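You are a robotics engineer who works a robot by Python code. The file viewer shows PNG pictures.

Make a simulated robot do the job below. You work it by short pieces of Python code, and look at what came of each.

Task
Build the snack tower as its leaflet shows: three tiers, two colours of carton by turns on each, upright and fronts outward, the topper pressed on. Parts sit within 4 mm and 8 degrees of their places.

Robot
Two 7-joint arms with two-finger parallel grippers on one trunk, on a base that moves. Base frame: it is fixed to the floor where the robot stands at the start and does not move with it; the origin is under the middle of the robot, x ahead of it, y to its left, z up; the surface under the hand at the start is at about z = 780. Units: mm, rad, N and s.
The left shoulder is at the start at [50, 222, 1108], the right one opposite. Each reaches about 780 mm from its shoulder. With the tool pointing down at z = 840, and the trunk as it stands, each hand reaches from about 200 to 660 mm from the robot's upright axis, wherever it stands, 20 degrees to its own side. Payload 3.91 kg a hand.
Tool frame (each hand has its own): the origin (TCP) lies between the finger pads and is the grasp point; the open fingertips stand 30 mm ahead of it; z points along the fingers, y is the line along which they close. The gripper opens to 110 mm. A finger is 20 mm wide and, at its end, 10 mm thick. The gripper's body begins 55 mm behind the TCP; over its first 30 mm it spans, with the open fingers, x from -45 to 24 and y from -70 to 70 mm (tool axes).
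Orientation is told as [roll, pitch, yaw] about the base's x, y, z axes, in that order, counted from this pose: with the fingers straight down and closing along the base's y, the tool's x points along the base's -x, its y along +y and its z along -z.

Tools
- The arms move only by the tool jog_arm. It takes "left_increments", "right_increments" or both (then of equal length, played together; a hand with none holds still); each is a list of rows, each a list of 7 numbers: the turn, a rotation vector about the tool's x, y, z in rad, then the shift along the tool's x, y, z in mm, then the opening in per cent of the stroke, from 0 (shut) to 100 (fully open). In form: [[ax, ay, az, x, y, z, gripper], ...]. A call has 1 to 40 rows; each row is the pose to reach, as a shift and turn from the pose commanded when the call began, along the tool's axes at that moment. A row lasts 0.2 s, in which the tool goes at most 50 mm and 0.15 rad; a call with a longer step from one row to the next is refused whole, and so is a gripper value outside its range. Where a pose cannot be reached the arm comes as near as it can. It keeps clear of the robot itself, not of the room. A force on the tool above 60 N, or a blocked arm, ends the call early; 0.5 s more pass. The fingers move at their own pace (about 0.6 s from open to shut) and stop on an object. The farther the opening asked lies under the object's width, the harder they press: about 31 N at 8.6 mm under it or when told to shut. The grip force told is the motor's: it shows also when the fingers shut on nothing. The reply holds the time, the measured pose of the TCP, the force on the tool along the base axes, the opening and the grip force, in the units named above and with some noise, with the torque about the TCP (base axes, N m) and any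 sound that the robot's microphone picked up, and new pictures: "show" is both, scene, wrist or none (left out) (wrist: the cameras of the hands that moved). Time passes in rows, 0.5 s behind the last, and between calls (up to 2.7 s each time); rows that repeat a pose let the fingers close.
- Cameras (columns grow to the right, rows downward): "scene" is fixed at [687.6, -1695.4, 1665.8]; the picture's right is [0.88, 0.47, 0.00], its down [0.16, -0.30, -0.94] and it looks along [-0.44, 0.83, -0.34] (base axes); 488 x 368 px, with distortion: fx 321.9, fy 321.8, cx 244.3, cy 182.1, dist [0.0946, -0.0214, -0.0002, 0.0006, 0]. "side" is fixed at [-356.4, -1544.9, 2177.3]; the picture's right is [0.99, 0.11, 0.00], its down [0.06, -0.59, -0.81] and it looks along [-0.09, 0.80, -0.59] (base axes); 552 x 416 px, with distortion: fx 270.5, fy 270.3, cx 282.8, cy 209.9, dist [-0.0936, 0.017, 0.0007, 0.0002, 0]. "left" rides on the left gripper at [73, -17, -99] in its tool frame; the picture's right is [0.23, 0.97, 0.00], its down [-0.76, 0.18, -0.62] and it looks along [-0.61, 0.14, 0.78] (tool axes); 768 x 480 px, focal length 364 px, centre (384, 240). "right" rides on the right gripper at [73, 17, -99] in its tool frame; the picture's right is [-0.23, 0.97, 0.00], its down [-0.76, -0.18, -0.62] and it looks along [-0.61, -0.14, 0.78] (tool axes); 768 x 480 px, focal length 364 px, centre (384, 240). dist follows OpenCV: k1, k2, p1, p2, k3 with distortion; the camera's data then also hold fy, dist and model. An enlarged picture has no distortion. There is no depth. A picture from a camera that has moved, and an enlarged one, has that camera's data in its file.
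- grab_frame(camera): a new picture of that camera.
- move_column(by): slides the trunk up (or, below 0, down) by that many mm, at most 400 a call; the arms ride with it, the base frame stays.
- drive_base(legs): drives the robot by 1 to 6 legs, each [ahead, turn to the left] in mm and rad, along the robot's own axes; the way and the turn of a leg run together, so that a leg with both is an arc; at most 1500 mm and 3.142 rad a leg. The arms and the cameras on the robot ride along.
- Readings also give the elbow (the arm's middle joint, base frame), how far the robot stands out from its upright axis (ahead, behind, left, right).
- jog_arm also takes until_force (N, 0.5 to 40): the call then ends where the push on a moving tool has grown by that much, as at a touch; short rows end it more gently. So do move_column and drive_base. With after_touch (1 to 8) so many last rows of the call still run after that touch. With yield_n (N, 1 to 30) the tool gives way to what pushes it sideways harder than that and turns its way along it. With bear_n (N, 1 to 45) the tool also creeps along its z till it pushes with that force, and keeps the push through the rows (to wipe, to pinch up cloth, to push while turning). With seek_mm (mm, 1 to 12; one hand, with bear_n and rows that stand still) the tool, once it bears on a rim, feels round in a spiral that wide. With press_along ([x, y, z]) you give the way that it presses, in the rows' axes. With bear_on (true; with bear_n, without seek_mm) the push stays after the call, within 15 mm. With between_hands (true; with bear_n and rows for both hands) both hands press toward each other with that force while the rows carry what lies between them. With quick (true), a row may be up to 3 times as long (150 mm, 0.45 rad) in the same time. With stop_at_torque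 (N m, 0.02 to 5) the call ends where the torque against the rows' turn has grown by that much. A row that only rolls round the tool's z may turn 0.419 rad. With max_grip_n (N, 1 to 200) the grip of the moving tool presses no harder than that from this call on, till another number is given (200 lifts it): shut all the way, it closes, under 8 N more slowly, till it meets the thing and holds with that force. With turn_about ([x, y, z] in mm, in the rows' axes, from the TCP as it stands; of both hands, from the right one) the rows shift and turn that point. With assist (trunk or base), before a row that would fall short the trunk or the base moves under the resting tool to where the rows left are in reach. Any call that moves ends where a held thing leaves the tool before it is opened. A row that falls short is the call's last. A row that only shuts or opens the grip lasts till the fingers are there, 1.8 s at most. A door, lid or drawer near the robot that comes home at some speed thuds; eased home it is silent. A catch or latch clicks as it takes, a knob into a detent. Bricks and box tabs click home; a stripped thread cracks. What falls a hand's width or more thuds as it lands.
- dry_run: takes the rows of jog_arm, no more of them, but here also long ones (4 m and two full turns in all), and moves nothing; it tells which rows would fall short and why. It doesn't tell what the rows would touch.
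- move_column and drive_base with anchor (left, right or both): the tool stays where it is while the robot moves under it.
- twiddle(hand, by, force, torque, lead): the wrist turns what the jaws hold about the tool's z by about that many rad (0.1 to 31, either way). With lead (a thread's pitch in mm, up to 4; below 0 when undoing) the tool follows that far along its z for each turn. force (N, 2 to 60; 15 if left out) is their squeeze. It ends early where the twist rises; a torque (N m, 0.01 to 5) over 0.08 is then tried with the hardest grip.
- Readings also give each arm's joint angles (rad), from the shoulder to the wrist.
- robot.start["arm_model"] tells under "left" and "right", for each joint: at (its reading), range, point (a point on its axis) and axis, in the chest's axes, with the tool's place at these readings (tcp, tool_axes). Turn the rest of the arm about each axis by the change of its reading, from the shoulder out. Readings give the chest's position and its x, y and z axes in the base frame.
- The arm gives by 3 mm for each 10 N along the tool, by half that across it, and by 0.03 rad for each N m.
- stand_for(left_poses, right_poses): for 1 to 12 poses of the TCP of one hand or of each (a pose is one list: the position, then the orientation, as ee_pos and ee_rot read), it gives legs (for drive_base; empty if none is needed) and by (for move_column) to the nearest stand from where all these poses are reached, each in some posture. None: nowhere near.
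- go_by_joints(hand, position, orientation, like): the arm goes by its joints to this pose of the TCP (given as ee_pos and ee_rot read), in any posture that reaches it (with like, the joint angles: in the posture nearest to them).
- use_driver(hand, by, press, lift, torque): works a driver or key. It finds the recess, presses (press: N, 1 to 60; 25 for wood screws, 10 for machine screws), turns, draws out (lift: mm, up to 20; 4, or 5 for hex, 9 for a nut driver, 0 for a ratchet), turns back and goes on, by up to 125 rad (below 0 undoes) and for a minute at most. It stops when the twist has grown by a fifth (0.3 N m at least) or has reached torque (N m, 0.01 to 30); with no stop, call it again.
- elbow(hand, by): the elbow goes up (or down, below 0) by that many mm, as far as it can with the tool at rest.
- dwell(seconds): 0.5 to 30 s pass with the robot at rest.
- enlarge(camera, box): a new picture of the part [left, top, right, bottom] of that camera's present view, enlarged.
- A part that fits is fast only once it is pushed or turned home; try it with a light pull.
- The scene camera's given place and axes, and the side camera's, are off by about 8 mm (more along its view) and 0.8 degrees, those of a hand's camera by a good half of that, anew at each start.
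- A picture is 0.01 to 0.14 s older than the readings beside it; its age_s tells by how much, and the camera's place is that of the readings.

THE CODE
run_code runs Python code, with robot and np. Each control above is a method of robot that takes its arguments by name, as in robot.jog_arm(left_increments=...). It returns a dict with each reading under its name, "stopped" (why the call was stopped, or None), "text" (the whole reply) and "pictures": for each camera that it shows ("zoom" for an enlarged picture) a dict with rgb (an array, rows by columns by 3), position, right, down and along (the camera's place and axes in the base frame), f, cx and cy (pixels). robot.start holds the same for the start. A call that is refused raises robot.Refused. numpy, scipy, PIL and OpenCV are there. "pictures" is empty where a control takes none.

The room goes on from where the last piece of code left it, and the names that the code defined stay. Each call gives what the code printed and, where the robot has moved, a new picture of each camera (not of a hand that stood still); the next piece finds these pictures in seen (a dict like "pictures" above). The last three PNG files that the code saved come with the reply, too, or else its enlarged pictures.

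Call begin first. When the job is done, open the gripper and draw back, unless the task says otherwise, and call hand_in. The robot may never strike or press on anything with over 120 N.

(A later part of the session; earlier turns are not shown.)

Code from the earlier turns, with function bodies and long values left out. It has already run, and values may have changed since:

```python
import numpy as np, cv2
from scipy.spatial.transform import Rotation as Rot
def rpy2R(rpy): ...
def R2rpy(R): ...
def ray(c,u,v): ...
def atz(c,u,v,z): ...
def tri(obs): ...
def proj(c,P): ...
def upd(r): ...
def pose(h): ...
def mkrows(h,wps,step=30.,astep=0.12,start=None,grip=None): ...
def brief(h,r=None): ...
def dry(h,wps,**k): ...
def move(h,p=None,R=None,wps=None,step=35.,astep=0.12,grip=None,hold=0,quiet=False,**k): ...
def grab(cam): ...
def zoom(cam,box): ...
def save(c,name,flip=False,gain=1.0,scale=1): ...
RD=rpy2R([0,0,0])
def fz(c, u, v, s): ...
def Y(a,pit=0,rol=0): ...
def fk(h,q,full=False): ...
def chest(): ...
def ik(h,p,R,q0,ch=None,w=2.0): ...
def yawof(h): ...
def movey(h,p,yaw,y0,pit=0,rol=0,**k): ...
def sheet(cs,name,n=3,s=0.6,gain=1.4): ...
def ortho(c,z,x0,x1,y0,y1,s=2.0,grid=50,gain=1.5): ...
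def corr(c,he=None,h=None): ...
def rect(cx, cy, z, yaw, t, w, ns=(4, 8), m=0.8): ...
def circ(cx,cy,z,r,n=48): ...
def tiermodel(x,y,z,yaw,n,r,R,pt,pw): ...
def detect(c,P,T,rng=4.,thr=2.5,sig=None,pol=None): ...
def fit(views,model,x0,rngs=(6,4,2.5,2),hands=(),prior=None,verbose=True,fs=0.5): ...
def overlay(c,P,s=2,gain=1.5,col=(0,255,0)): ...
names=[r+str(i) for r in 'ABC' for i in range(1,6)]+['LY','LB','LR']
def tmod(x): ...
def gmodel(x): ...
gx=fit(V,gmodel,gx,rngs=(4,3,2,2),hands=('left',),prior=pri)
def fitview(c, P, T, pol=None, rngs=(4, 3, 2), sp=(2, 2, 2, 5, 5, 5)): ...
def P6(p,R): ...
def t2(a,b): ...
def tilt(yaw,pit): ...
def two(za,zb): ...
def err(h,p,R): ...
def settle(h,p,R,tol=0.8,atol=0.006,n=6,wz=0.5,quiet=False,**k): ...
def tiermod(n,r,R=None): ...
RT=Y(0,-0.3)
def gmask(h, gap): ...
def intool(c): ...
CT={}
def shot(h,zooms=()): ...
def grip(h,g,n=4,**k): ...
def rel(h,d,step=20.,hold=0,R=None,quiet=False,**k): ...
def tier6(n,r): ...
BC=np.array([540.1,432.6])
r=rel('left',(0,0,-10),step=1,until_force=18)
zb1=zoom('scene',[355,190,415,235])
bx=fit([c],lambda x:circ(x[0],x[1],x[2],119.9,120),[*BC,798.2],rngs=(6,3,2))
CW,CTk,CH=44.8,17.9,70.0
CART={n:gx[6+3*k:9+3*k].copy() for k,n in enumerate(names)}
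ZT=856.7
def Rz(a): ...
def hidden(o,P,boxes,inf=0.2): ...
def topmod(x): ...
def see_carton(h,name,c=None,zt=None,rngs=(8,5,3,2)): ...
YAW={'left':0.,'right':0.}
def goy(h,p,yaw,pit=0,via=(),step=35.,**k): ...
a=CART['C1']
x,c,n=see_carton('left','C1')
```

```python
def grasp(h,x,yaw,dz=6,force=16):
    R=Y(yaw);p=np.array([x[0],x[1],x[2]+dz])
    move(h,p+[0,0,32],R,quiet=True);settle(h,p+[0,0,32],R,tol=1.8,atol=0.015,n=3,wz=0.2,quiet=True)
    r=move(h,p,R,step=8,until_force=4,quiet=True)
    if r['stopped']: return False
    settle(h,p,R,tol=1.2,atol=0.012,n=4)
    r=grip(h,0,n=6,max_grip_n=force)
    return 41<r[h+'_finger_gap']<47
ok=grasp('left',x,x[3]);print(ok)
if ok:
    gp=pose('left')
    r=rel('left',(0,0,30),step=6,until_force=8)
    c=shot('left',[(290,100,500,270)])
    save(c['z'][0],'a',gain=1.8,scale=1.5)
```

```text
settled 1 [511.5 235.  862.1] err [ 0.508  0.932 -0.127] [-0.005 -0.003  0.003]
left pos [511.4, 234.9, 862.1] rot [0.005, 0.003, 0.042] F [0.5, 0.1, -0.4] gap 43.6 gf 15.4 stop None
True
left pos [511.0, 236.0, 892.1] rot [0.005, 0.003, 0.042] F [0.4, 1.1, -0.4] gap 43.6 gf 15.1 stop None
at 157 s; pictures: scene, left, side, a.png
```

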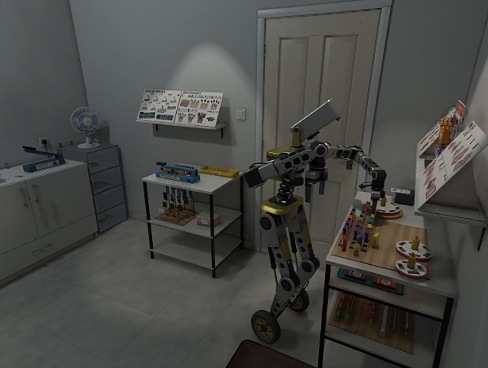

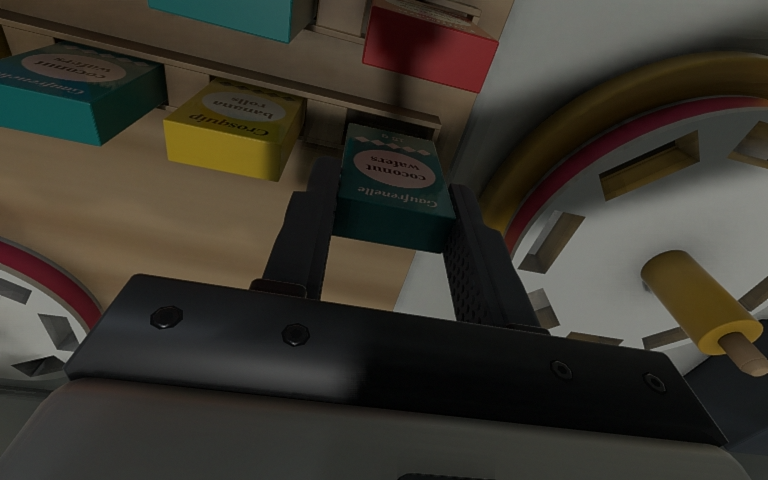

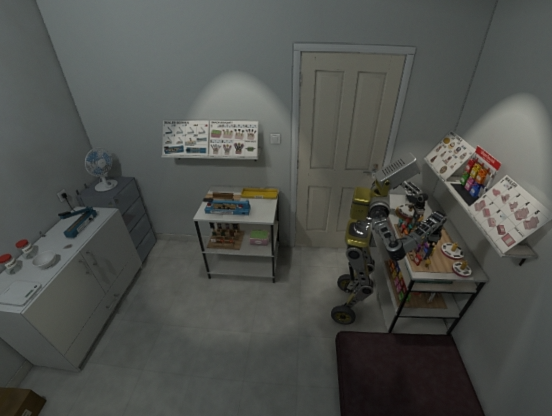

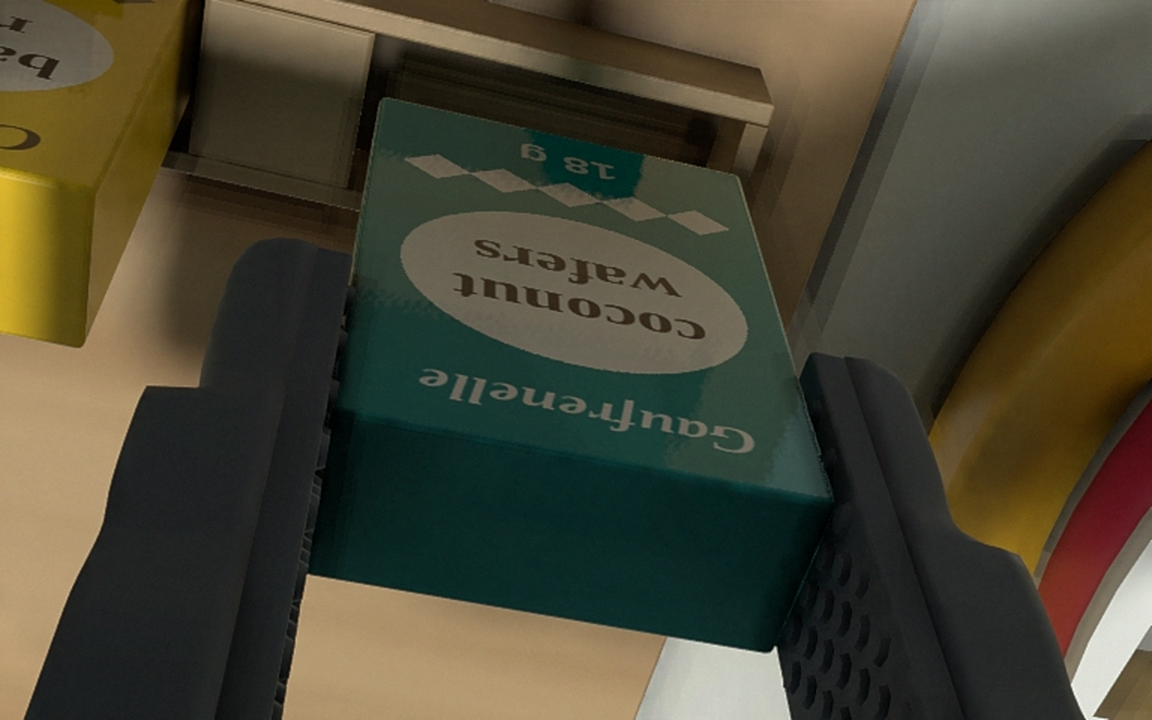

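```python
def seg(a,b,n,m=0.08):
    a=np.array(a,float);b=np.array(b,float);t=np.linspace(m,1-m,n)[:,None];d=(b-a)/np.linalg.norm(b-a)
    return a+(b-a)*t,np.tile(d,(n,1))
def heldmod(W=None,H=None):
    W=W or CW;H=H or CH;t=CTk/2;w=W/2
    L=[seg((t,-w,H),(t,w,H),20),seg((t,-w,H),(t,-w,27),12),seg((t,w,H),(t,w,10),16),seg((t,-w,0),(t,w,0),12),seg((-t,-w,0),(-t,w,0),12)]
    return np.vstack([l[0] for l in L]),np.vstack([l[1] for l in L])
def toolcam(c,h):
    d=dict(c);d.update({k:CT[h][k] for k in ('position','right','down','along')});d['mask']=np.zeros((480,768),bool);d.pop('sm',None);return d
def held(h,z,x0=None,free=False,show=None):
    tc=toolcam(z,h)
    def m(x):
        P,T=heldmod(*(x[6:8] if free else ()));R=Rot.from_rotvec(x[3:6]).as_matrix();return P@R.T+x[:3],T@R.T
    x0=np.array([0,0,6,0,0,0.]) if x0 is None else x0;pr=np.array([2,1,1.5,.01,.02,.01])
    if free:x0=np.r_[x0,CW,CH];pr=np.r_[pr,1,2]
    x=fit([tc],m,x0,rngs=(6,3,2),prior=pr,verbose=False)
    P,T=m(x);idx,q,n=detect(tc,P,T,3);res=((proj(corr(tc),P[idx])-q)*n).sum(1)
    R=Rot.from_rotvec(x[3:6]).as_matrix();bot=x[:3]+R@[0,0,x[7] if free else CH]
    if show: save(overlay(tc,P,s=1.5,gain=1.8),show)
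    return x,bot,R,int((np.abs(res)<1.2).sum())
print(held('left',c['z'][0],free=True))
print(held('left',c['z'][0],show='a'))
TW={'c':np.array([540.4,433.0]),'z':823.0,'yaw':0.040,'n':8,'r':84.1,'R':102.2}
def pocket(k,tw=None):
    tw=tw or TW;a=tw['yaw']+k*2*np.pi/tw['n'];return tw['c']+tw['r']*np.array([np.cos(a),np.sin(a)]),a
pk,a=pocket(4)
rel('left',(0,0,85),step=25,quiet=True)
goy('left',(*pk,975),a-np.pi)
move('left',(*pk,915),Y(a-np.pi),step=15)
c=shot('left',[(290,100,500,270),(300,70,480,183)])
print(held('left',c['z'][0],free=True));print(held('left',c['z'][0]))
save(c['z'][1],'b',gain=1.8,scale=1.5)
```

```text
(array([-1.082, -0.458,  6.365,  0.002, -0.009, -0.013, 44.951, 70.644]), array([-1.706, -0.573, 77.007]), array([[ 1.   ,  0.013, -0.009],
       [-0.013,  1.   , -0.002],
       [ 0.009,  0.002,  1.   ]]), 69)
(array([-0.938, -0.497,  6.167,  0.003, -0.006, -0.013]), array([-1.371, -0.688, 76.165]), array([[ 1.   ,  0.013, -0.006],
       [-0.013,  1.   , -0.003],
       [ 0.006,  0.003,  1.   ]]), 69)
left pos [459.3, 430.9, 974.0] rot [0.0, 0.001, 0.041] F [-0.1, -0.8, 0.7] gap 43.6 gf 14.7 stop None
left pos [453.5, 431.7, 913.0] rot [-0.003, -0.007, 0.042] F [-0.8, 0.4, -0.2] gap 43.6 gf 14.8 stop None
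(array([-0.305, -0.702,  5.428,  0.001, -0.012, -0.012, 44.604, 70.309]), array([-1.183, -0.74 , 75.731]), array([[ 1.   ,  0.012, -0.012],
       [-0.012,  1.   , -0.001],
       [ 0.012,  0.001,  1.   ]]), 71)
(array([-0.587, -0.583,  5.829,  0.002, -0.009, -0.01 ]), array([-1.23 , -0.736, 75.826]), array([[ 1.   ,  0.01 , -0.009],
       [-0.01 ,  1.   , -0.002],
       [ 0.009,  0.002,  1.   ]]), 70)
at 162 s; pictures: scene, left, side, a.png, b.png
```

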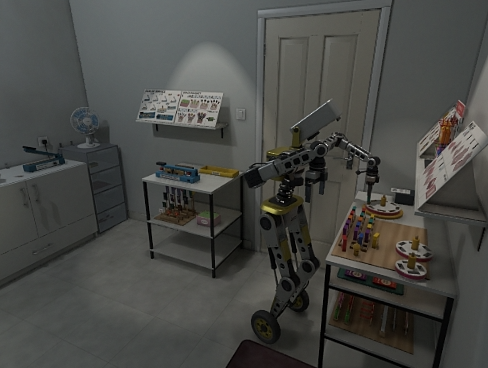

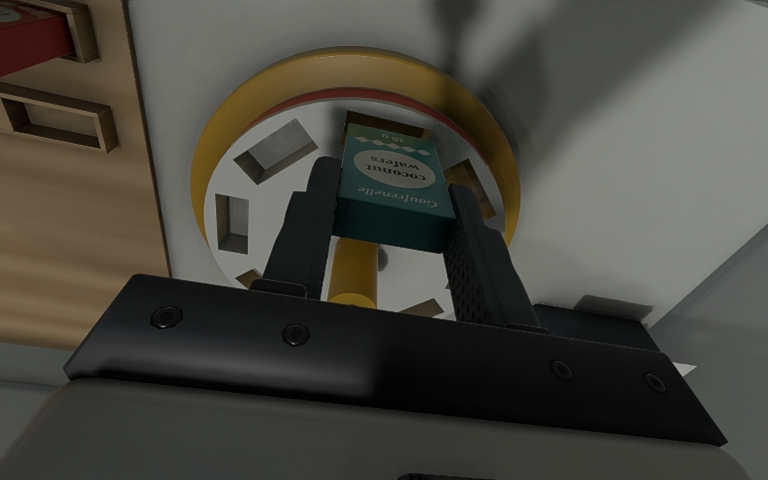

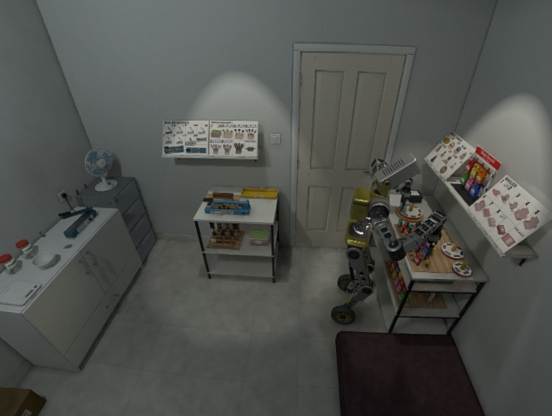

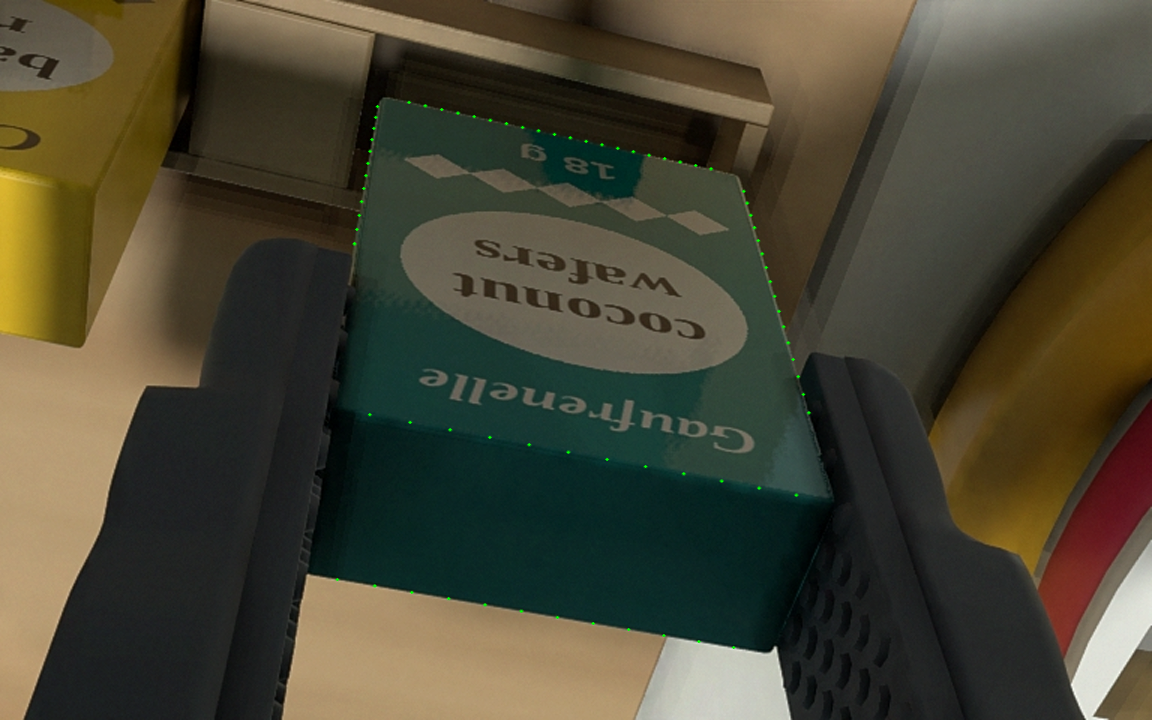

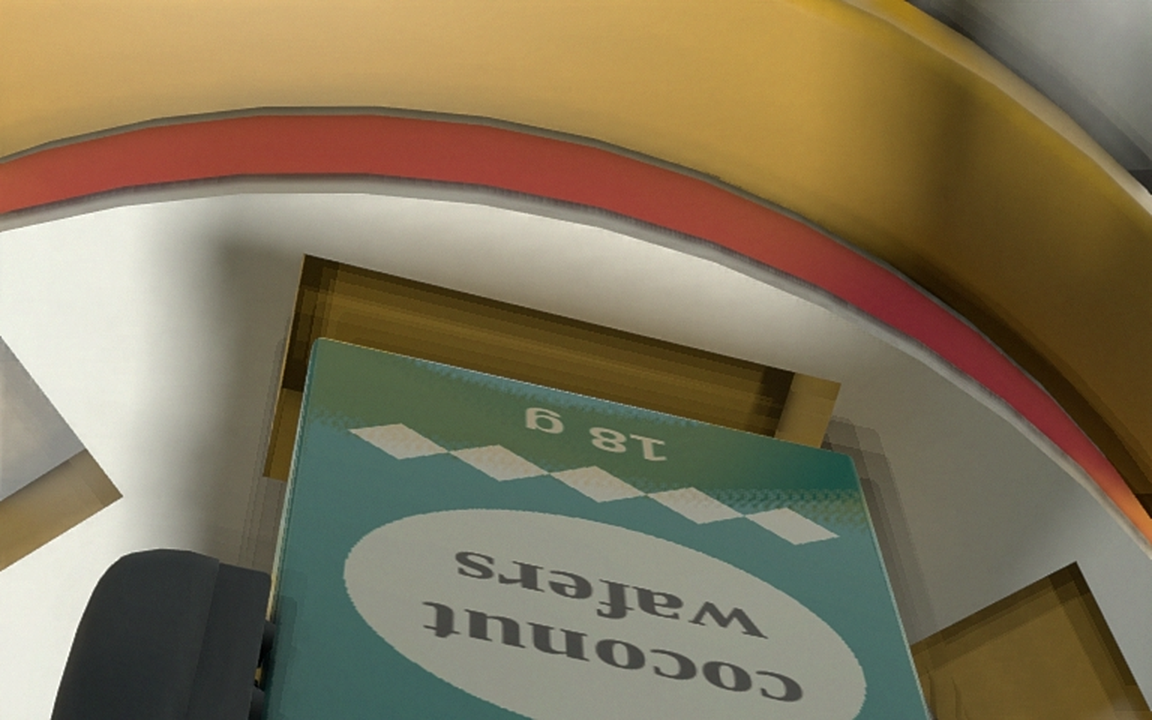

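```python
SEAT=[]   # (centre, R, half) of seated cartons
def toolof(c,h):
    Mc=np.stack([c['right'],c['down'],c['along']],1);Mt=np.stack([CT[h][k] for k in ('right','down','along')],1)
    U,_,Vt=np.linalg.svd(Mc@Mt.T);R=U@Vt;return np.array(c['position'])-R@CT[h]['position'],R
def tierpts(tw,k=None):
    L=[];pol=[]
    for j in range(tw['n']):
        a=j*2*np.pi/tw['n'];l=rect(tw['r']*np.cos(a),tw['r']*np.sin(a),0,a,20.1,47.1,ns=(16,20) if j==k else (5,10),m=1.15 if j==k else 0.85)
        if j==k:
            b=np.array([-np.sin(a),np.cos(a),0]);keep=np.abs(l[0]@b)<23.56;keep&=~((np.abs(l[0]@b)>22.3)&(np.abs(l[1]@b)>0.5));l=(l[0][keep],l[1][keep])
        L.append(l);pol+=[1]*len(l[0])
    L.append(circ(0,0,0,tw['R'],64));pol+=[0]*64
    return np.vstack([l[0] for l in L]),np.vstack([l[1] for l in L]),np.array(pol)
def seetier(views,tw,k=None,extra=(),rngs=(5,3,1.5),pr=(4,4,1.0,.04)):
    P0,T0,pol=tierpts(tw,k);x=np.r_[tw['c'],tw['z'],tw['yaw']];x0=x.copy()
    o=corr(views[0])['position']
    col=[(np.r_[tw['c'],tw['z']+38],Rz(a),(15,15,38)) for a in (0,0.785)]
    for i,rg in enumerate([rngs[:2],rngs[2:]]):
        P=P0@Rz(x[3]).T+x[:3];vis=~hidden(o,P,list(extra)+SEAT+col,inf=(2.0,0.5)[i])
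        def m(x): return P0[vis]@Rz(x[3]).T+x[:3],T0[vis]@Rz(x[3]).T,pol[vis]
        x=fit(views,m,x if i else x0,rngs=rg,prior=np.array(pr),verbose=False)
    P,T,pl=m(x);st=[]
    for v in views:
        idx,q,n=detect(v,P,T,3,pol=pl);res=((proj(corr(v),P[idx])-q)*n).sum(1)/max(1,v['f']/364.4*.7);st.append((int((np.abs(res)<0.6).sum()),len(idx)))
    return x,P,st
def measure(h,k,hd,show=None,rngs=(5,3,1.5)):
    c=shot(h,[(300,70,480,183)]);z=c['z'][0]
    p,R=toolof(c,h);x,bot,Rc,_=hd
    B=p+R@bot;RC=R@Rc;box=(p+R@(x[:3]+bot)/2,RC,(CTk/2,CW/2,CH/2))
    tx,P,st=seetier([c,z],TW,k,[box],rngs=rngs)
    tw=dict(TW,c=tx[:2],z=tx[2],yaw=tx[3]);pk,a=pocket(k,tw)
    cy=np.arctan2(RC[1,0],RC[0,0]);dy=(a-cy+np.pi/2)%np.pi-np.pi/2
    d=pk-B[:2];gap=B[2]-tx[2];tl=np.cross(-RC[:,2],[0,0,1.])
    print('  off',d,'gap %.1f dyaw %.3f'%(gap,dy),'tilt',tl[:2],'tier',tx,st)
    if show:
        Ph=heldmod()[0]@Rc.T+x[:3];save(overlay(z,np.vstack([P,Ph@R.T+p]),s=1.3,gain=1.8),show)
    return d,gap,dy,tl,tw,st
def nudge(h,d,rv=(0,0,0),about=76,**k):
    p0,Ra=pose(h);Rn=Rot.from_rotvec(rv).as_matrix()@Ra;pt=p0+Ra[:,2]*about
    return move(h,pt+d-Rn[:,2]*about,Rn,hold=1,quiet=True,step=8,**k)
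hd=held('left',c['z'][0])
d,gap,dy,tl,tw,st=measure('left',4,hd)
for i in range(6):
    nudge('left',np.r_[d*(1 if i==0 else 0.7),(4-gap)*(1 if i==0 else 0.5)],(tl+[0,0,dy])*0.7)
    d,gap,dy,tl,tw,st=measure('left',4,hd,show='a')
    if np.abs(d).max()<0.5 and abs(dy)<0.012: break
```

```text
off [ 0.893 -0.608] gap 15.3 dyaw -0.010 tilt [0.005 0.017] tier [540.536 432.736 823.444   0.04 ] [(143, 145), (59, 59)]
  off [1.288 1.394] gap 3.8 dyaw -0.001 tilt [0.    0.004] tier [540.909 432.172 823.018   0.04 ] [(97, 104), (36, 36)]
  off [0.338 0.891] gap 3.6 dyaw -0.001 tilt [0.001 0.005] tier [541.897 433.598 823.166   0.04 ] [(103, 107), (37, 37)]
  off [0.058 0.196] gap 4.5 dyaw 0.000 tilt [-0.003 -0.007] tier [540.566 433.296 822.961   0.042] [(118, 123), (52, 52)]
at 166 s; pictures: scene, left, side, a.png
```

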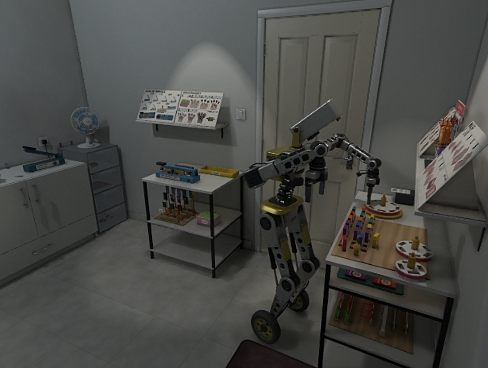

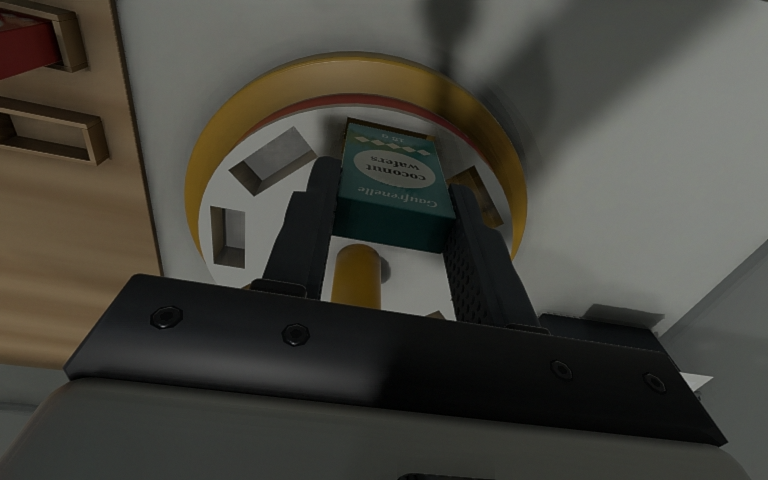

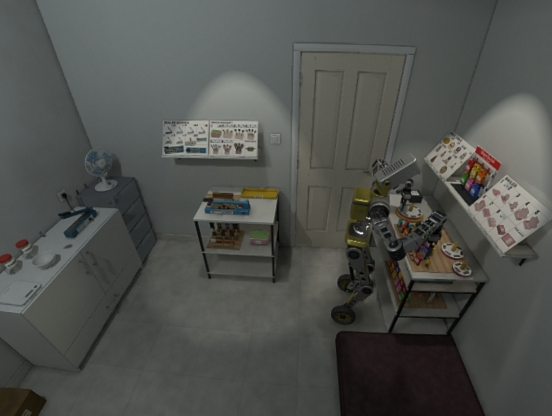

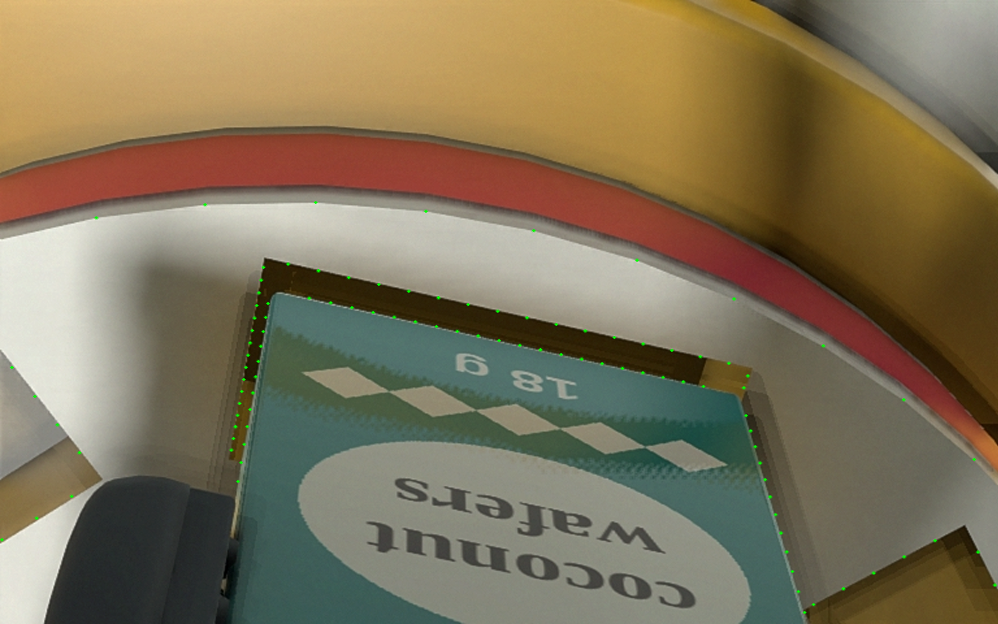

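```python
z0=pose('left')[0][2]
r=rel('left',(0,0,-26),step=1.5,until_force=3.5)
print('depth',z0-pose('left')[0][2]-gap)
d,gap,dy,tl,tw,st=measure('left',4,hd,show='a')
```

```text
left pos [457.2, 430.9, 878.6] rot [0.005, 0.017, 0.034] F [-0.6, 0.0, -0.3] gap 43.6 gf 14.8 stop stopped in row 18 (left hand): the force on the tool changed by as much as was asked; the commanded pose now lies on the row's line, as far along as the tool got
depth 20.702535232624882
  off [-0.615  0.093] gap -20.8 dyaw -0.000 tilt [-0.003 -0.006] tier [540.528 432.53  821.721   0.041] [(90, 94), (35, 36)]
at 171 s; pictures: scene, left, side, a.png
```

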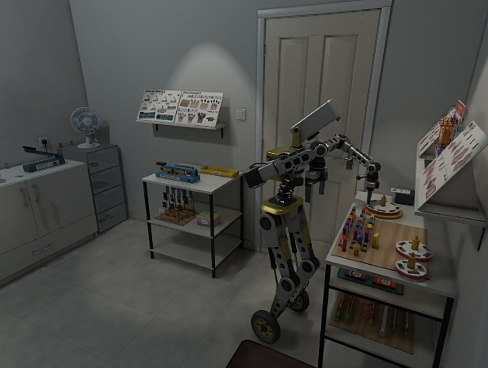

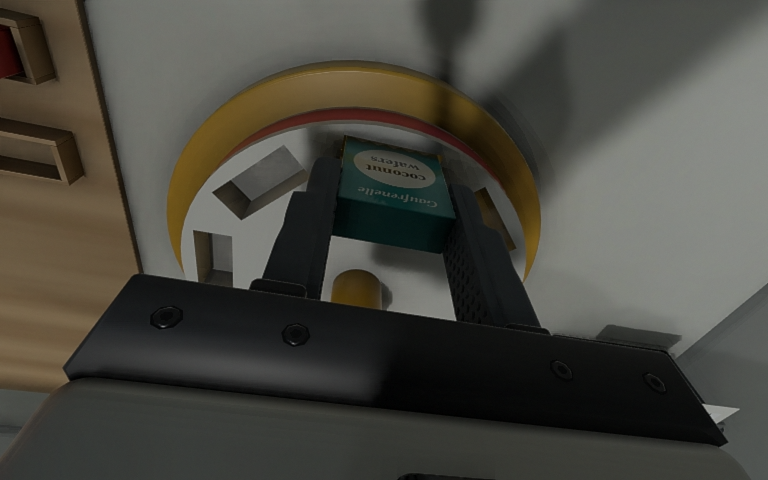

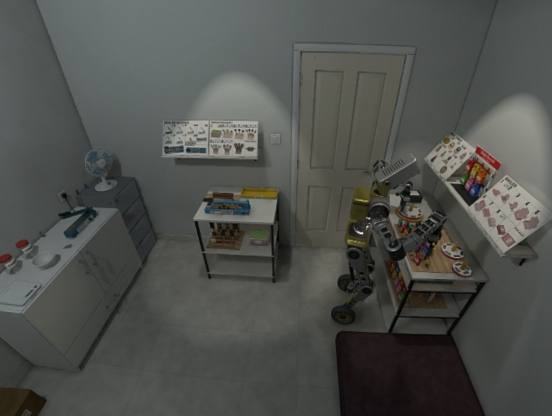

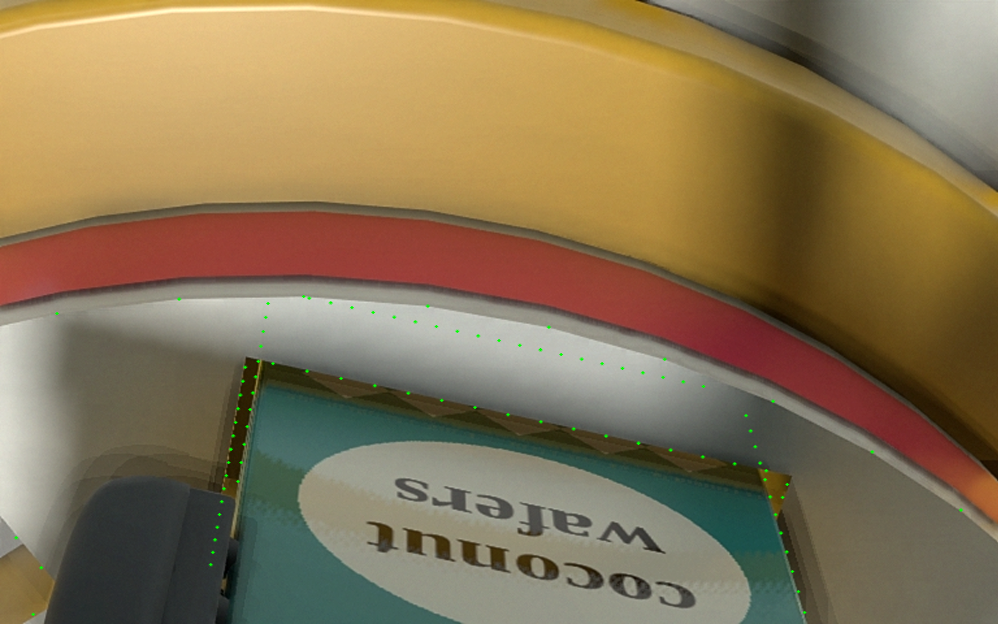

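```python
DONE={}
def release(h,k,name,up=60):
    grip(h,46.5,n=4)
    r=rel(h,(0,0,30),step=7,until_force=4,quiet=True)
    if r['stopped']: return False
    rel(h,(0,0,up-30),step=30,quiet=True)
    pk,a=pocket(k);SEAT.append((np.r_[pk,TW['z']+14],Rz(a),(CTk/2+.5,CW/2+.5,35)));DONE[name]=(TW['n'],k)
    return True
release('left',4,'C1')
def safez(): return TW['z']+75+76+14     # carton bottom clears the peg
def pick(name,h='left',yawoff=0.):
    a=CART[name];p0=pose(h)[0];zs=max(p0[2],925)
    via=[]
    if p0[1]>300: via=[(a[0]*0.4+p0[0]*0.6,275,max(zs,TW['z']+120))]
    if via and p0[2]<via[0][2]-5: rel(h,(0,0,via[0][2]-p0[2]),step=35,quiet=True)
    r=goy(h,(a[0],a[1],915),a[2]+yawoff,via=via,grip=53,quiet=True)
    assert not r['stopped'] and np.linalg.norm(pose(h)[0]-[a[0],a[1],915])<12,'approach'
    x,c,n=see_carton(h,name)
    if n<27 or np.linalg.norm(x[:2]-a[:2])>4.5:
        save(overlay(c,topmod(x)[0])[:700],'a');raise Exception('carton not where expected')
    assert grasp(h,x,x[3]+yawoff),'grasp'
    r=rel(h,(0,0,24),step=6,until_force=8,quiet=True);assert not r['stopped']
def carry(k,flip=False,h='left',yaw=None):
    pk,a=pocket(k);p0=pose(h)[0];zs=safez()
    if yaw is None:
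        yaw=a if flip else a-np.pi
        yaw=(yaw+3.4)%(2*np.pi)-3.4
    v=[(p0[0],p0[1],955)]
    move(h,v[0],quiet=True)
    mid=(0.5*(p0[0]+pk[0]) if pk[0]<560 else 520,max(p0[1],255),zs)
    r=goy(h,(*pk,zs),yaw,via=[mid],quiet=True);assert not r['stopped']
    e,ra=err(h,(*pk,zs),Y(yaw));assert np.linalg.norm(e)<10 and np.linalg.norm(ra)<0.05,(e,ra)
    settle(h,(*pk,zs),Y(yaw),tol=2.5,atol=0.015,n=2,quiet=True)
    r=move(h,(*pk,TW['z']+76+16),Y(yaw),step=14,until_force=4,quiet=True);assert not r['stopped']
def insert(k,name,h='left',tries=4):
    global hd
    c=shot(h,[(290,100,500,270)]);hd=held(h,c['z'][0]);print('held',hd[0],hd[1],hd[3]);assert hd[3]>45
    d,gap,dy,tl,tw,st=measure(h,k,hd,show='a',rngs=(7,3,1.5))
    assert st[1][0]>0.6*st[1][1] and st[1][0]>20 and np.abs(d).max()<7,'tier fit'
    TW['yaw']=tw['yaw']
    for t in range(tries):
        for i in range(8):
            nudge(h,np.r_[d*(1 if np.abs(d).max()>2 else 0.7),(3.5-gap)*(1 if abs(gap-3.5)>3 else 0.5)],(tl+[0,0,dy])*0.7)
            d,gap,dy,tl,tw,st=measure(h,k,hd,show='a')
            assert np.abs(d).max()<7
            dl=Rz(pocket(k)[1])[:2,:2].T@d
            if np.abs(dl).max()<0.55 and abs(dy)<0.012 and gap<6: break
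        z0=pose(h)[0][2]
        r=rel(h,(0,0,-gap-24),step=1.5,until_force=3.5,quiet=True)
        dep=z0-pose(h)[0][2]-gap;print('depth %.1f'%dep,r[h+'_contact_force'])
        if 4<dep<18.5:
            r=rel(h,(0,0,dep-25),step=1.5,until_force=6,quiet=True);dep=z0-pose(h)[0][2]-gap;print('depth %.1f'%dep,r[h+'_contact_force'])
        if dep>=18.5:
            TW['yaw']=tw['yaw'];return release(h,k,name)
        if dep>4: raise Exception('stuck part way')
        rel(h,(0,0,4),quiet=True,hold=1)
        c=shot(h,[(290,100,500,270)]);hd=held(h,c['z'][0],x0=hd[0]);print('held',hd[0],hd[1],hd[3])
        d,gap,dy,tl,tw,st=measure(h,k,hd,show='a');TW['yaw']=tw['yaw']
    raise Exception('not in')
pick('C5')
```

```text
left pos [457.1, 431.1, 878.7] rot [0.005, 0.017, 0.034] F [-0.1, 0.5, 0.1] gap 50.7 gf 0.0 stop None
C5 seen [519.828 -44.681 856.787   0.027] moved [-2.832 -0.777] inl 37 / 40
settled 3 [519.2 -45.5 862.9] err [ 0.628  0.819 -0.113] [0.004 0.    0.003]
left pos [519.0, -45.3, 862.8] rot [-0.004, 0.0, 0.024] F [-0.7, -0.7, 0.7] gap 43.6 gf 15.2 stop None
at 187 s; pictures: scene, left, side
```

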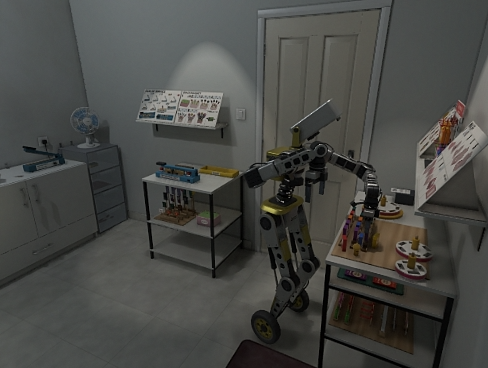

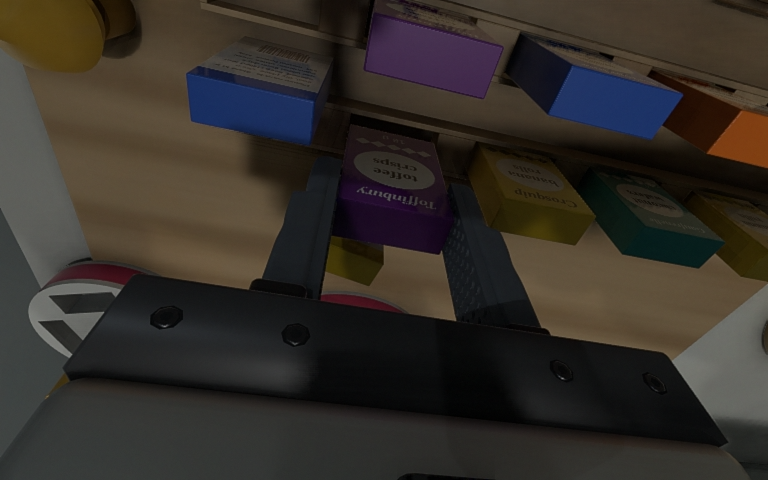

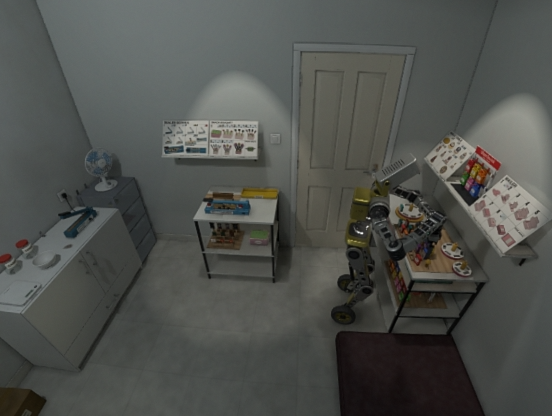

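```python
carry(5);insert(5,'C5')
```

```text
held [-1.388  0.208  6.502  0.007 -0.011 -0.001] [-2.191 -0.264 76.496] 63
  off [-2.154 -1.483] gap 16.2 dyaw -0.001 tilt [-0.005  0.011] tier [538.838 432.818 823.677   0.042] [(138, 143), (64, 64)]
  off [-0.136  1.185] gap 3.1 dyaw 0.004 tilt [0.001 0.008] tier [540.617 433.024 823.011   0.04 ] [(91, 94), (35, 35)]
  off [0.447 0.144] gap 3.0 dyaw 0.005 tilt [0.003 0.008] tier [539.657 431.786 822.92    0.041] [(108, 119), (49, 49)]
left pos [479.4, 370.4, 879.1] rot [0.001, 0.007, 0.822] F [0.2, -0.2, 0.8] gap 43.6 gf 14.9 stop stopped in row 17 (left hand): the force on the tool changed by as much as was asked; the commanded pose now lies on the row's line, as far along as the tool got
depth 20.3 [0.2, -0.2, 0.8]
left pos [481.0, 369.2, 878.4] rot [0.001, 0.007, 0.822] F [-0.7, -0.4, 0.4] gap 51.1 gf 0.1 stop None
at 206 s; pictures: scene, left, side, a.png
```

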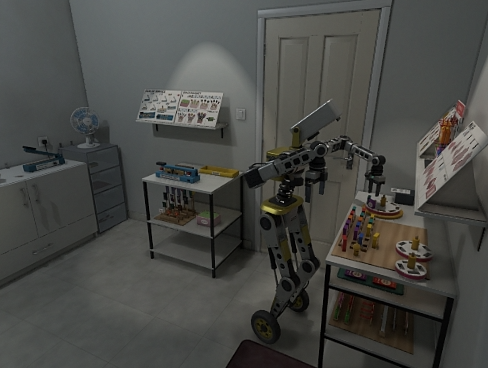

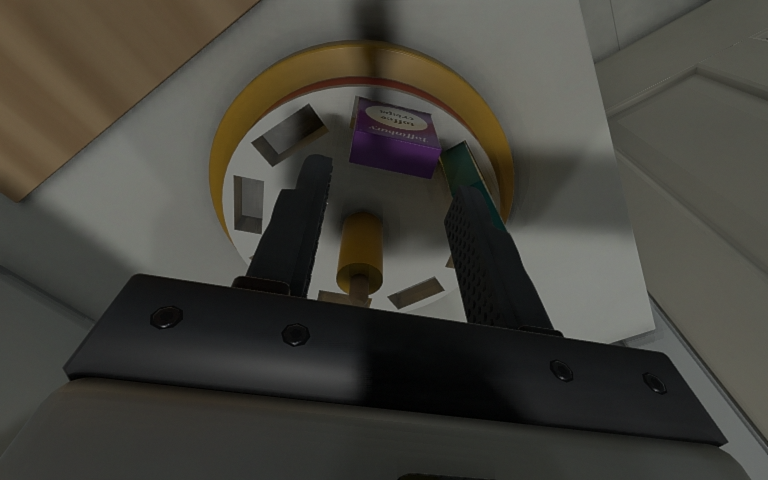

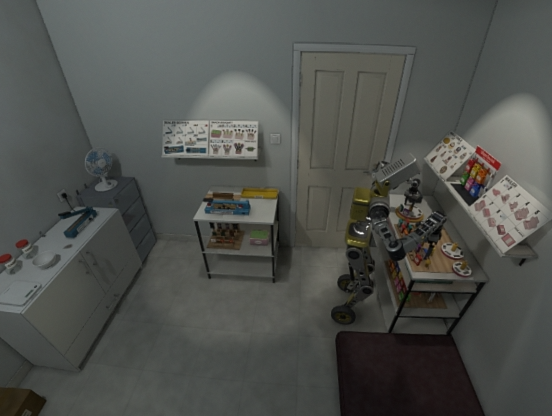

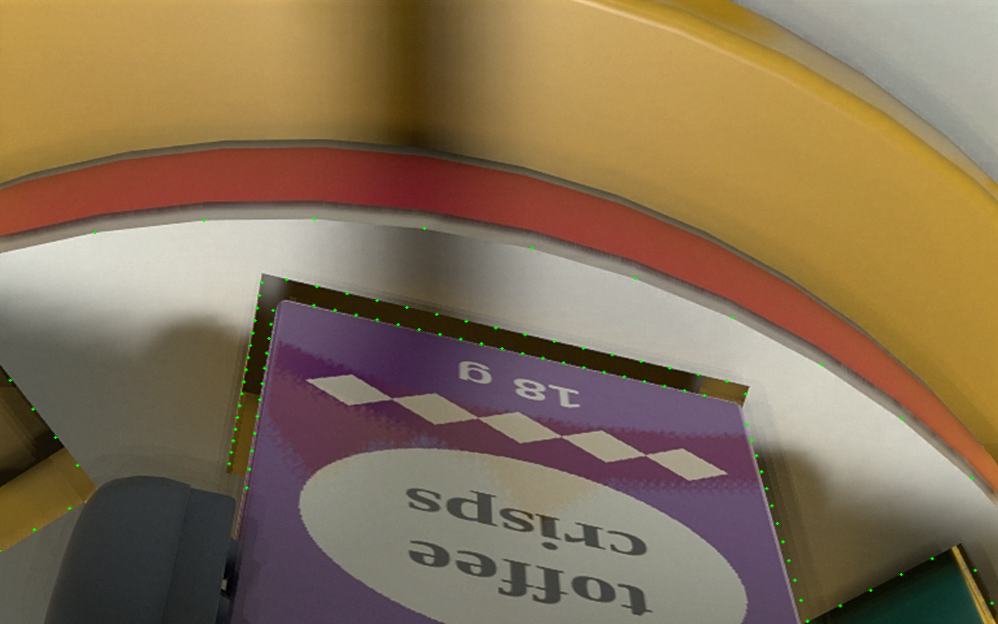

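```python
def camfrom(h,p,rpy):
    R=rpy2R(rpy);d=dict(CT[h]);d['position']=np.array(p)+R@CT[h]['position']
    for k in ('right','down','along'): d[k]=R@CT[h][k]
    return corr(d)
ca=camfrom('left',[539.9,517.8,1339.8],[-0.007,-0.997,0.154]);cb=camfrom('left',[541.5,430.7,1325.5],[0.003,-0.924,-0.002])
print(tri([(ca,630,91),(cb,755,139)]),tri([(ca,412,17),(cb,535,88)]),tri([(ca,380,131),(cb,497,189)]))
for zz in (1145,1155,1165): print(zz,atz(ca,661,82,zz),atz(ca,645,85,zz),atz(ca,450,2,zz),atz(cb,266,9,zz))
pick('C3');carry(6);insert(6,'C3')
```

```text
(array([ 683.904,  759.938, 1183.133]), [0.5, 0.5]) (array([ 685.413,  547.45 , 1189.651]), [0.7, 0.7]) (array([ 724.384,  549.875, 1266.871]), [0.5, 0.5])
1145 [ 718.438  833.206 1145.   ] [ 733.579  830.246 1145.   ] [ 728.349  589.617 1145.   ] [ 761.875  317.688 1145.   ]
1155 [ 702.135  813.926 1155.   ] [ 716.461  811.125 1155.   ] [ 711.512  583.442 1155.   ] [ 742.52  322.6  1155.  ]
1165 [ 685.832  794.647 1165.   ] [ 699.344  792.005 1165.   ] [ 694.676  577.267 1165.   ] [ 723.165  327.512 1165.   ]
C3 seen [517.091  95.904 856.133   0.045] moved [ 0.369 -0.583] inl 39 / 40
settled 1 [517.9  96.  862.9] err [-0.809 -0.096 -0.767] [-0.     0.002 -0.002]
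left pos [518.1, 95.8, 863.2] rot [0.0, -0.002, 0.047] F [-0.2, -1.0, -0.5] gap 43.7 gf 14.9 stop None
held [ 0.089 -0.52   7.473 -0.005 -0.003  0.003] [-0.087 -0.189 77.472] 67
  off [-0.134 -1.959] gap 15.2 dyaw 0.007 tilt [-0.004 -0.007] tier [538.813 433.222 823.393   0.044] [(131, 136), (57, 59)]
  off [0.016 0.571] gap 3.7 dyaw -0.001 tilt [-0.002 -0.007] tier [540.355 432.595 823.96    0.044] [(120, 123), (50, 52)]
  off [-0.049 -0.747] gap 2.7 dyaw -0.002 tilt [0.002 0.003] tier [539.793 432.132 823.538   0.041] [(121, 125), (53, 53)]
  off [-0.089 -0.686] gap 2.7 dyaw -0.002 tilt [0.002 0.003] tier [539.764 432.179 823.593   0.041] [(122, 125), (53, 53)]
  off [0.502 0.623] gap 3.5 dyaw 0.003 tilt [-0.002  0.   ] tier [539.901 433.439 822.812   0.04 ] [(119, 121), (50, 50)]
  off [-0.35   0.186] gap 3.4 dyaw 0.004 tilt [-0.003  0.   ] tier [539.823 432.802 822.871   0.04 ] [(118, 120), (50, 50)]
left pos [542.6, 346.3, 879.8] rot [-0.005, 0.0, 1.613] F [-0.5, -0.1, 0.3] gap 43.7 gf 15.2 stop stopped in row 19 (left hand): the force on the tool changed by as much as was asked; the commanded pose now lies on the row's line, as far along as the tool got
depth 22.1 [-0.5, -0.1, 0.3]
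left pos [542.6, 346.4, 879.8] rot [-0.005, 0.0, 1.613] F [-0.6, -0.4, -0.2] gap 50.9 gf 0.0 stop None
at 238 s; pictures: scene, left, side, a.png
```

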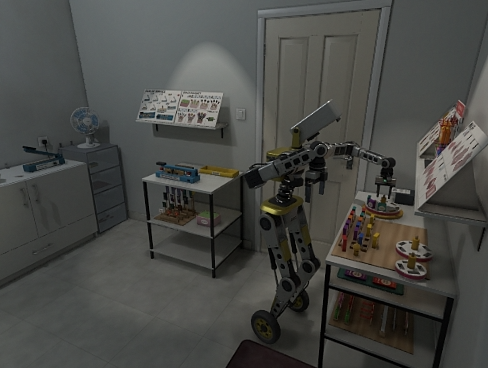

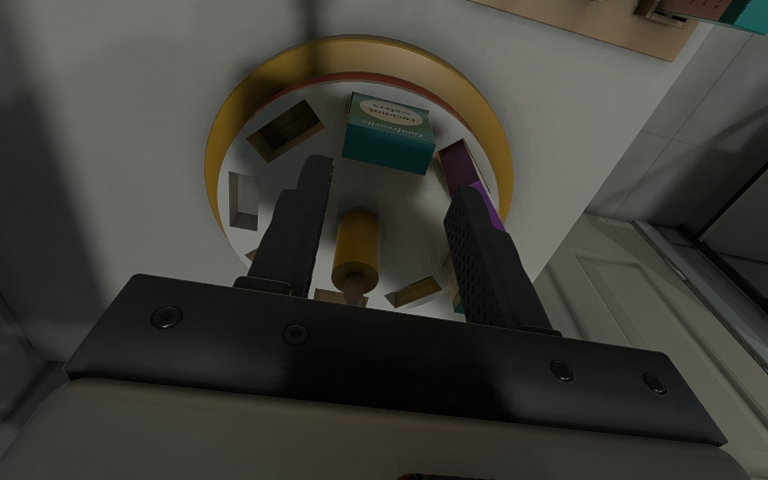

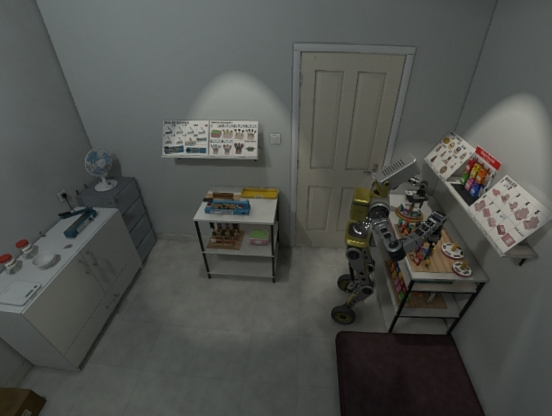

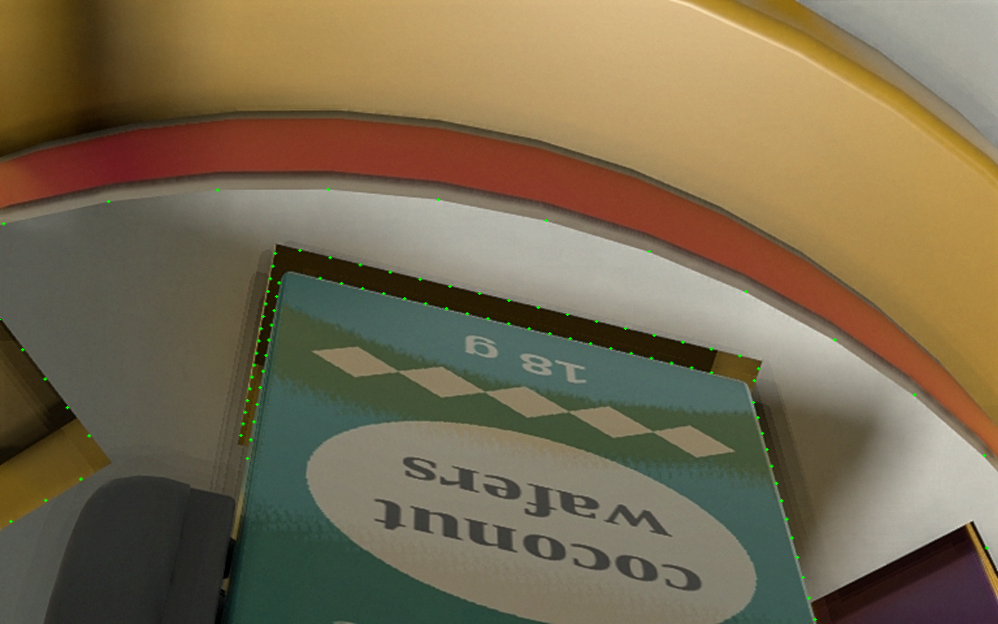

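```python
PIT={'left':0.,'right':0.}
def goy(h,p,yaw,pit=0,via=(),step=35.,**k):
    p0,Ra=pose(h);y0=YAW[h];y0+=(yawof(h)-y0+np.pi)%(2*np.pi)-np.pi
    q0=R2rpy(Rz(-y0)@Ra)[1]
    pts=[p0]+[np.array(v,float) for v in via]+[np.array(p,float)]
    L=np.r_[0,np.cumsum([np.linalg.norm(b-a)+1e-6 for a,b in zip(pts,pts[1:])])]
    ts=sorted(set(list(L[1:]/L[-1])+([0.33,0.66] if abs(yaw-y0)>2 else [])))
    wps=[(np.array([np.interp(t*L[-1],L,[q[i] for q in pts]) for i in range(3)]),Y(y0+(yaw-y0)*t,q0+(pit-q0)*t)) for t in ts]
    r=move(h,wps=wps,astep=0.135,step=step,**k);YAW[h]=yaw;return r
def grasp(h,x,yaw,dz=6,force=16,pit=0):
    R=Y(yaw,pit);p=np.array([x[0],x[1],x[2]])-R[:,2]*dz
    up=np.array([0,0,34.])
    move(h,p+up,R,quiet=True);settle(h,p+up,R,tol=1.8,atol=0.015,n=3,wz=0.2,quiet=True)
    r=move(h,p,R,step=8,until_force=4,quiet=True)
    if r['stopped']: return False
    settle(h,p,R,tol=1.2,atol=0.012,n=4)
    r=grip(h,0,n=6,max_grip_n=force);PIT[h]=pit
    return 41<r[h+'_finger_gap']<47
def pick(name,h='left',yawoff=0.,pit=0.):
    a=CART[name];p0=pose(h)[0];zs=max(p0[2],925)
    via=[]
    if p0[1]>300:
        zs=max(zs,TW['z']+120)
        if p0[2]<zs-5: rel(h,(0,0,zs-p0[2]),step=35,quiet=True)
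        if p0[0]>560: move(h,(540,p0[1],zs),quiet=True)
        via=[(a[0]*0.4+min(p0[0],540)*0.6,min(275,a[1]+60) if a[1]>150 else 275,zs)]
    r=goy(h,(a[0],a[1],915),a[2]+yawoff,via=via,grip=53,quiet=True)
    assert not r['stopped'] and np.linalg.norm(pose(h)[0]-[a[0],a[1],915])<12,'approach'
    x,c,n=see_carton(h,name)
    if n<27 or np.linalg.norm(x[:2]-a[:2])>4.5:
        save(overlay(c,topmod(x)[0])[:700],'a');raise Exception('carton not where expected')
    assert grasp(h,x,x[3]+yawoff,pit=pit),'grasp'
    r=rel(h,(0,0,24),step=6,until_force=8,quiet=True);assert not r['stopped']
def carry(k,flip=False,h='left',yaw=None,low=None):
    pk,a=pocket(k);p0=pose(h)[0];zs=safez();pit=PIT[h]
    if yaw is None:
        yaw=a if flip else a-np.pi
        yaw=(yaw+3.4)%(2*np.pi)-3.4
    R=Y(yaw,pit);off=-R[:,2]*6*[1,1,0];tp=np.r_[pk,0]+off
    move(h,(p0[0],p0[1],955),quiet=True)
    if low:
        zl=TW['z']+49+76+13
        r=goy(h,low[0],yaw,pit,via=[(500,max(p0[1],255),max(zl,low[0][2]))],quiet=True);assert not r['stopped']
        e,ra=err(h,low[0],R);assert np.linalg.norm(e)<10 and np.linalg.norm(ra)<0.05,(e,ra)
        zs=zl;r=move(h,wps=[(v,R) for v in low[1:]]+[(tp+[0,0,zs],R)],step=12,until_force=8,quiet=True)
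    else:
        mid=(0.5*(p0[0]+pk[0]) if pk[0]<560 else 520,max(p0[1],255),zs)
        r=goy(h,tp+[0,0,zs],yaw,pit,via=[mid],quiet=True)
    assert not r['stopped']
    e,ra=err(h,tp+[0,0,zs],R);assert np.linalg.norm(e)<10 and np.linalg.norm(ra)<0.05,(e,ra)
    settle(h,tp+[0,0,zs],R,tol=2.5,atol=0.015,n=2,quiet=True)
    r=move(h,tp+[0,0,TW['z']+76+16],R,step=14,until_force=4,quiet=True);assert not r['stopped']
pick('B5');carry(7,low=[(540,320,962)]);insert(7,'B5')
```

```text
B5 seen [464.679 -46.731 860.461   0.04 ] moved [-2.799 -1.155] inl 40 / 40
settled 0 [465.2 -46.4 866.5] err [-0.521 -0.331 -0.039] [ 0.002  0.002 -0.001]
left pos [465.2, -46.4, 866.5] rot [-0.002, -0.002, 0.041] F [-0.5, 0.1, 0.0] gap 43.6 gf 15.4 stop None
held [-2.58  -0.051 11.426  0.008 -0.004  0.002] [-2.853 -0.602 81.423] 65
  off [ 2.499 -2.836] gap 8.9 dyaw 0.004 tilt [-0.01   0.005] tier [540.014 431.546 822.38    0.041] [(122, 133), (57, 58)]
  off [-0.36   0.259] gap 2.9 dyaw 0.005 tilt [-0.008 -0.002] tier [540.925 431.604 823.416   0.042] [(102, 125), (45, 49)]
left pos [604.8, 372.9, 883.1] rot [0.003, -0.003, 2.393] F [-0.6, -0.1, 0.5] gap 43.6 gf 15.2 stop stopped in row 18 (left hand): the force on the tool changed by as much as was asked; the commanded pose now lies on the row's line, as far along as the tool got
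depth 20.5 [-0.6, -0.1, 0.5]
left pos [604.7, 373.0, 883.0] rot [0.006, 0.001, 2.394] F [-0.9, 0.5, -0.5] gap 51.0 gf 0.1 stop None
at 269 s; pictures: scene, left, side, a.png
```

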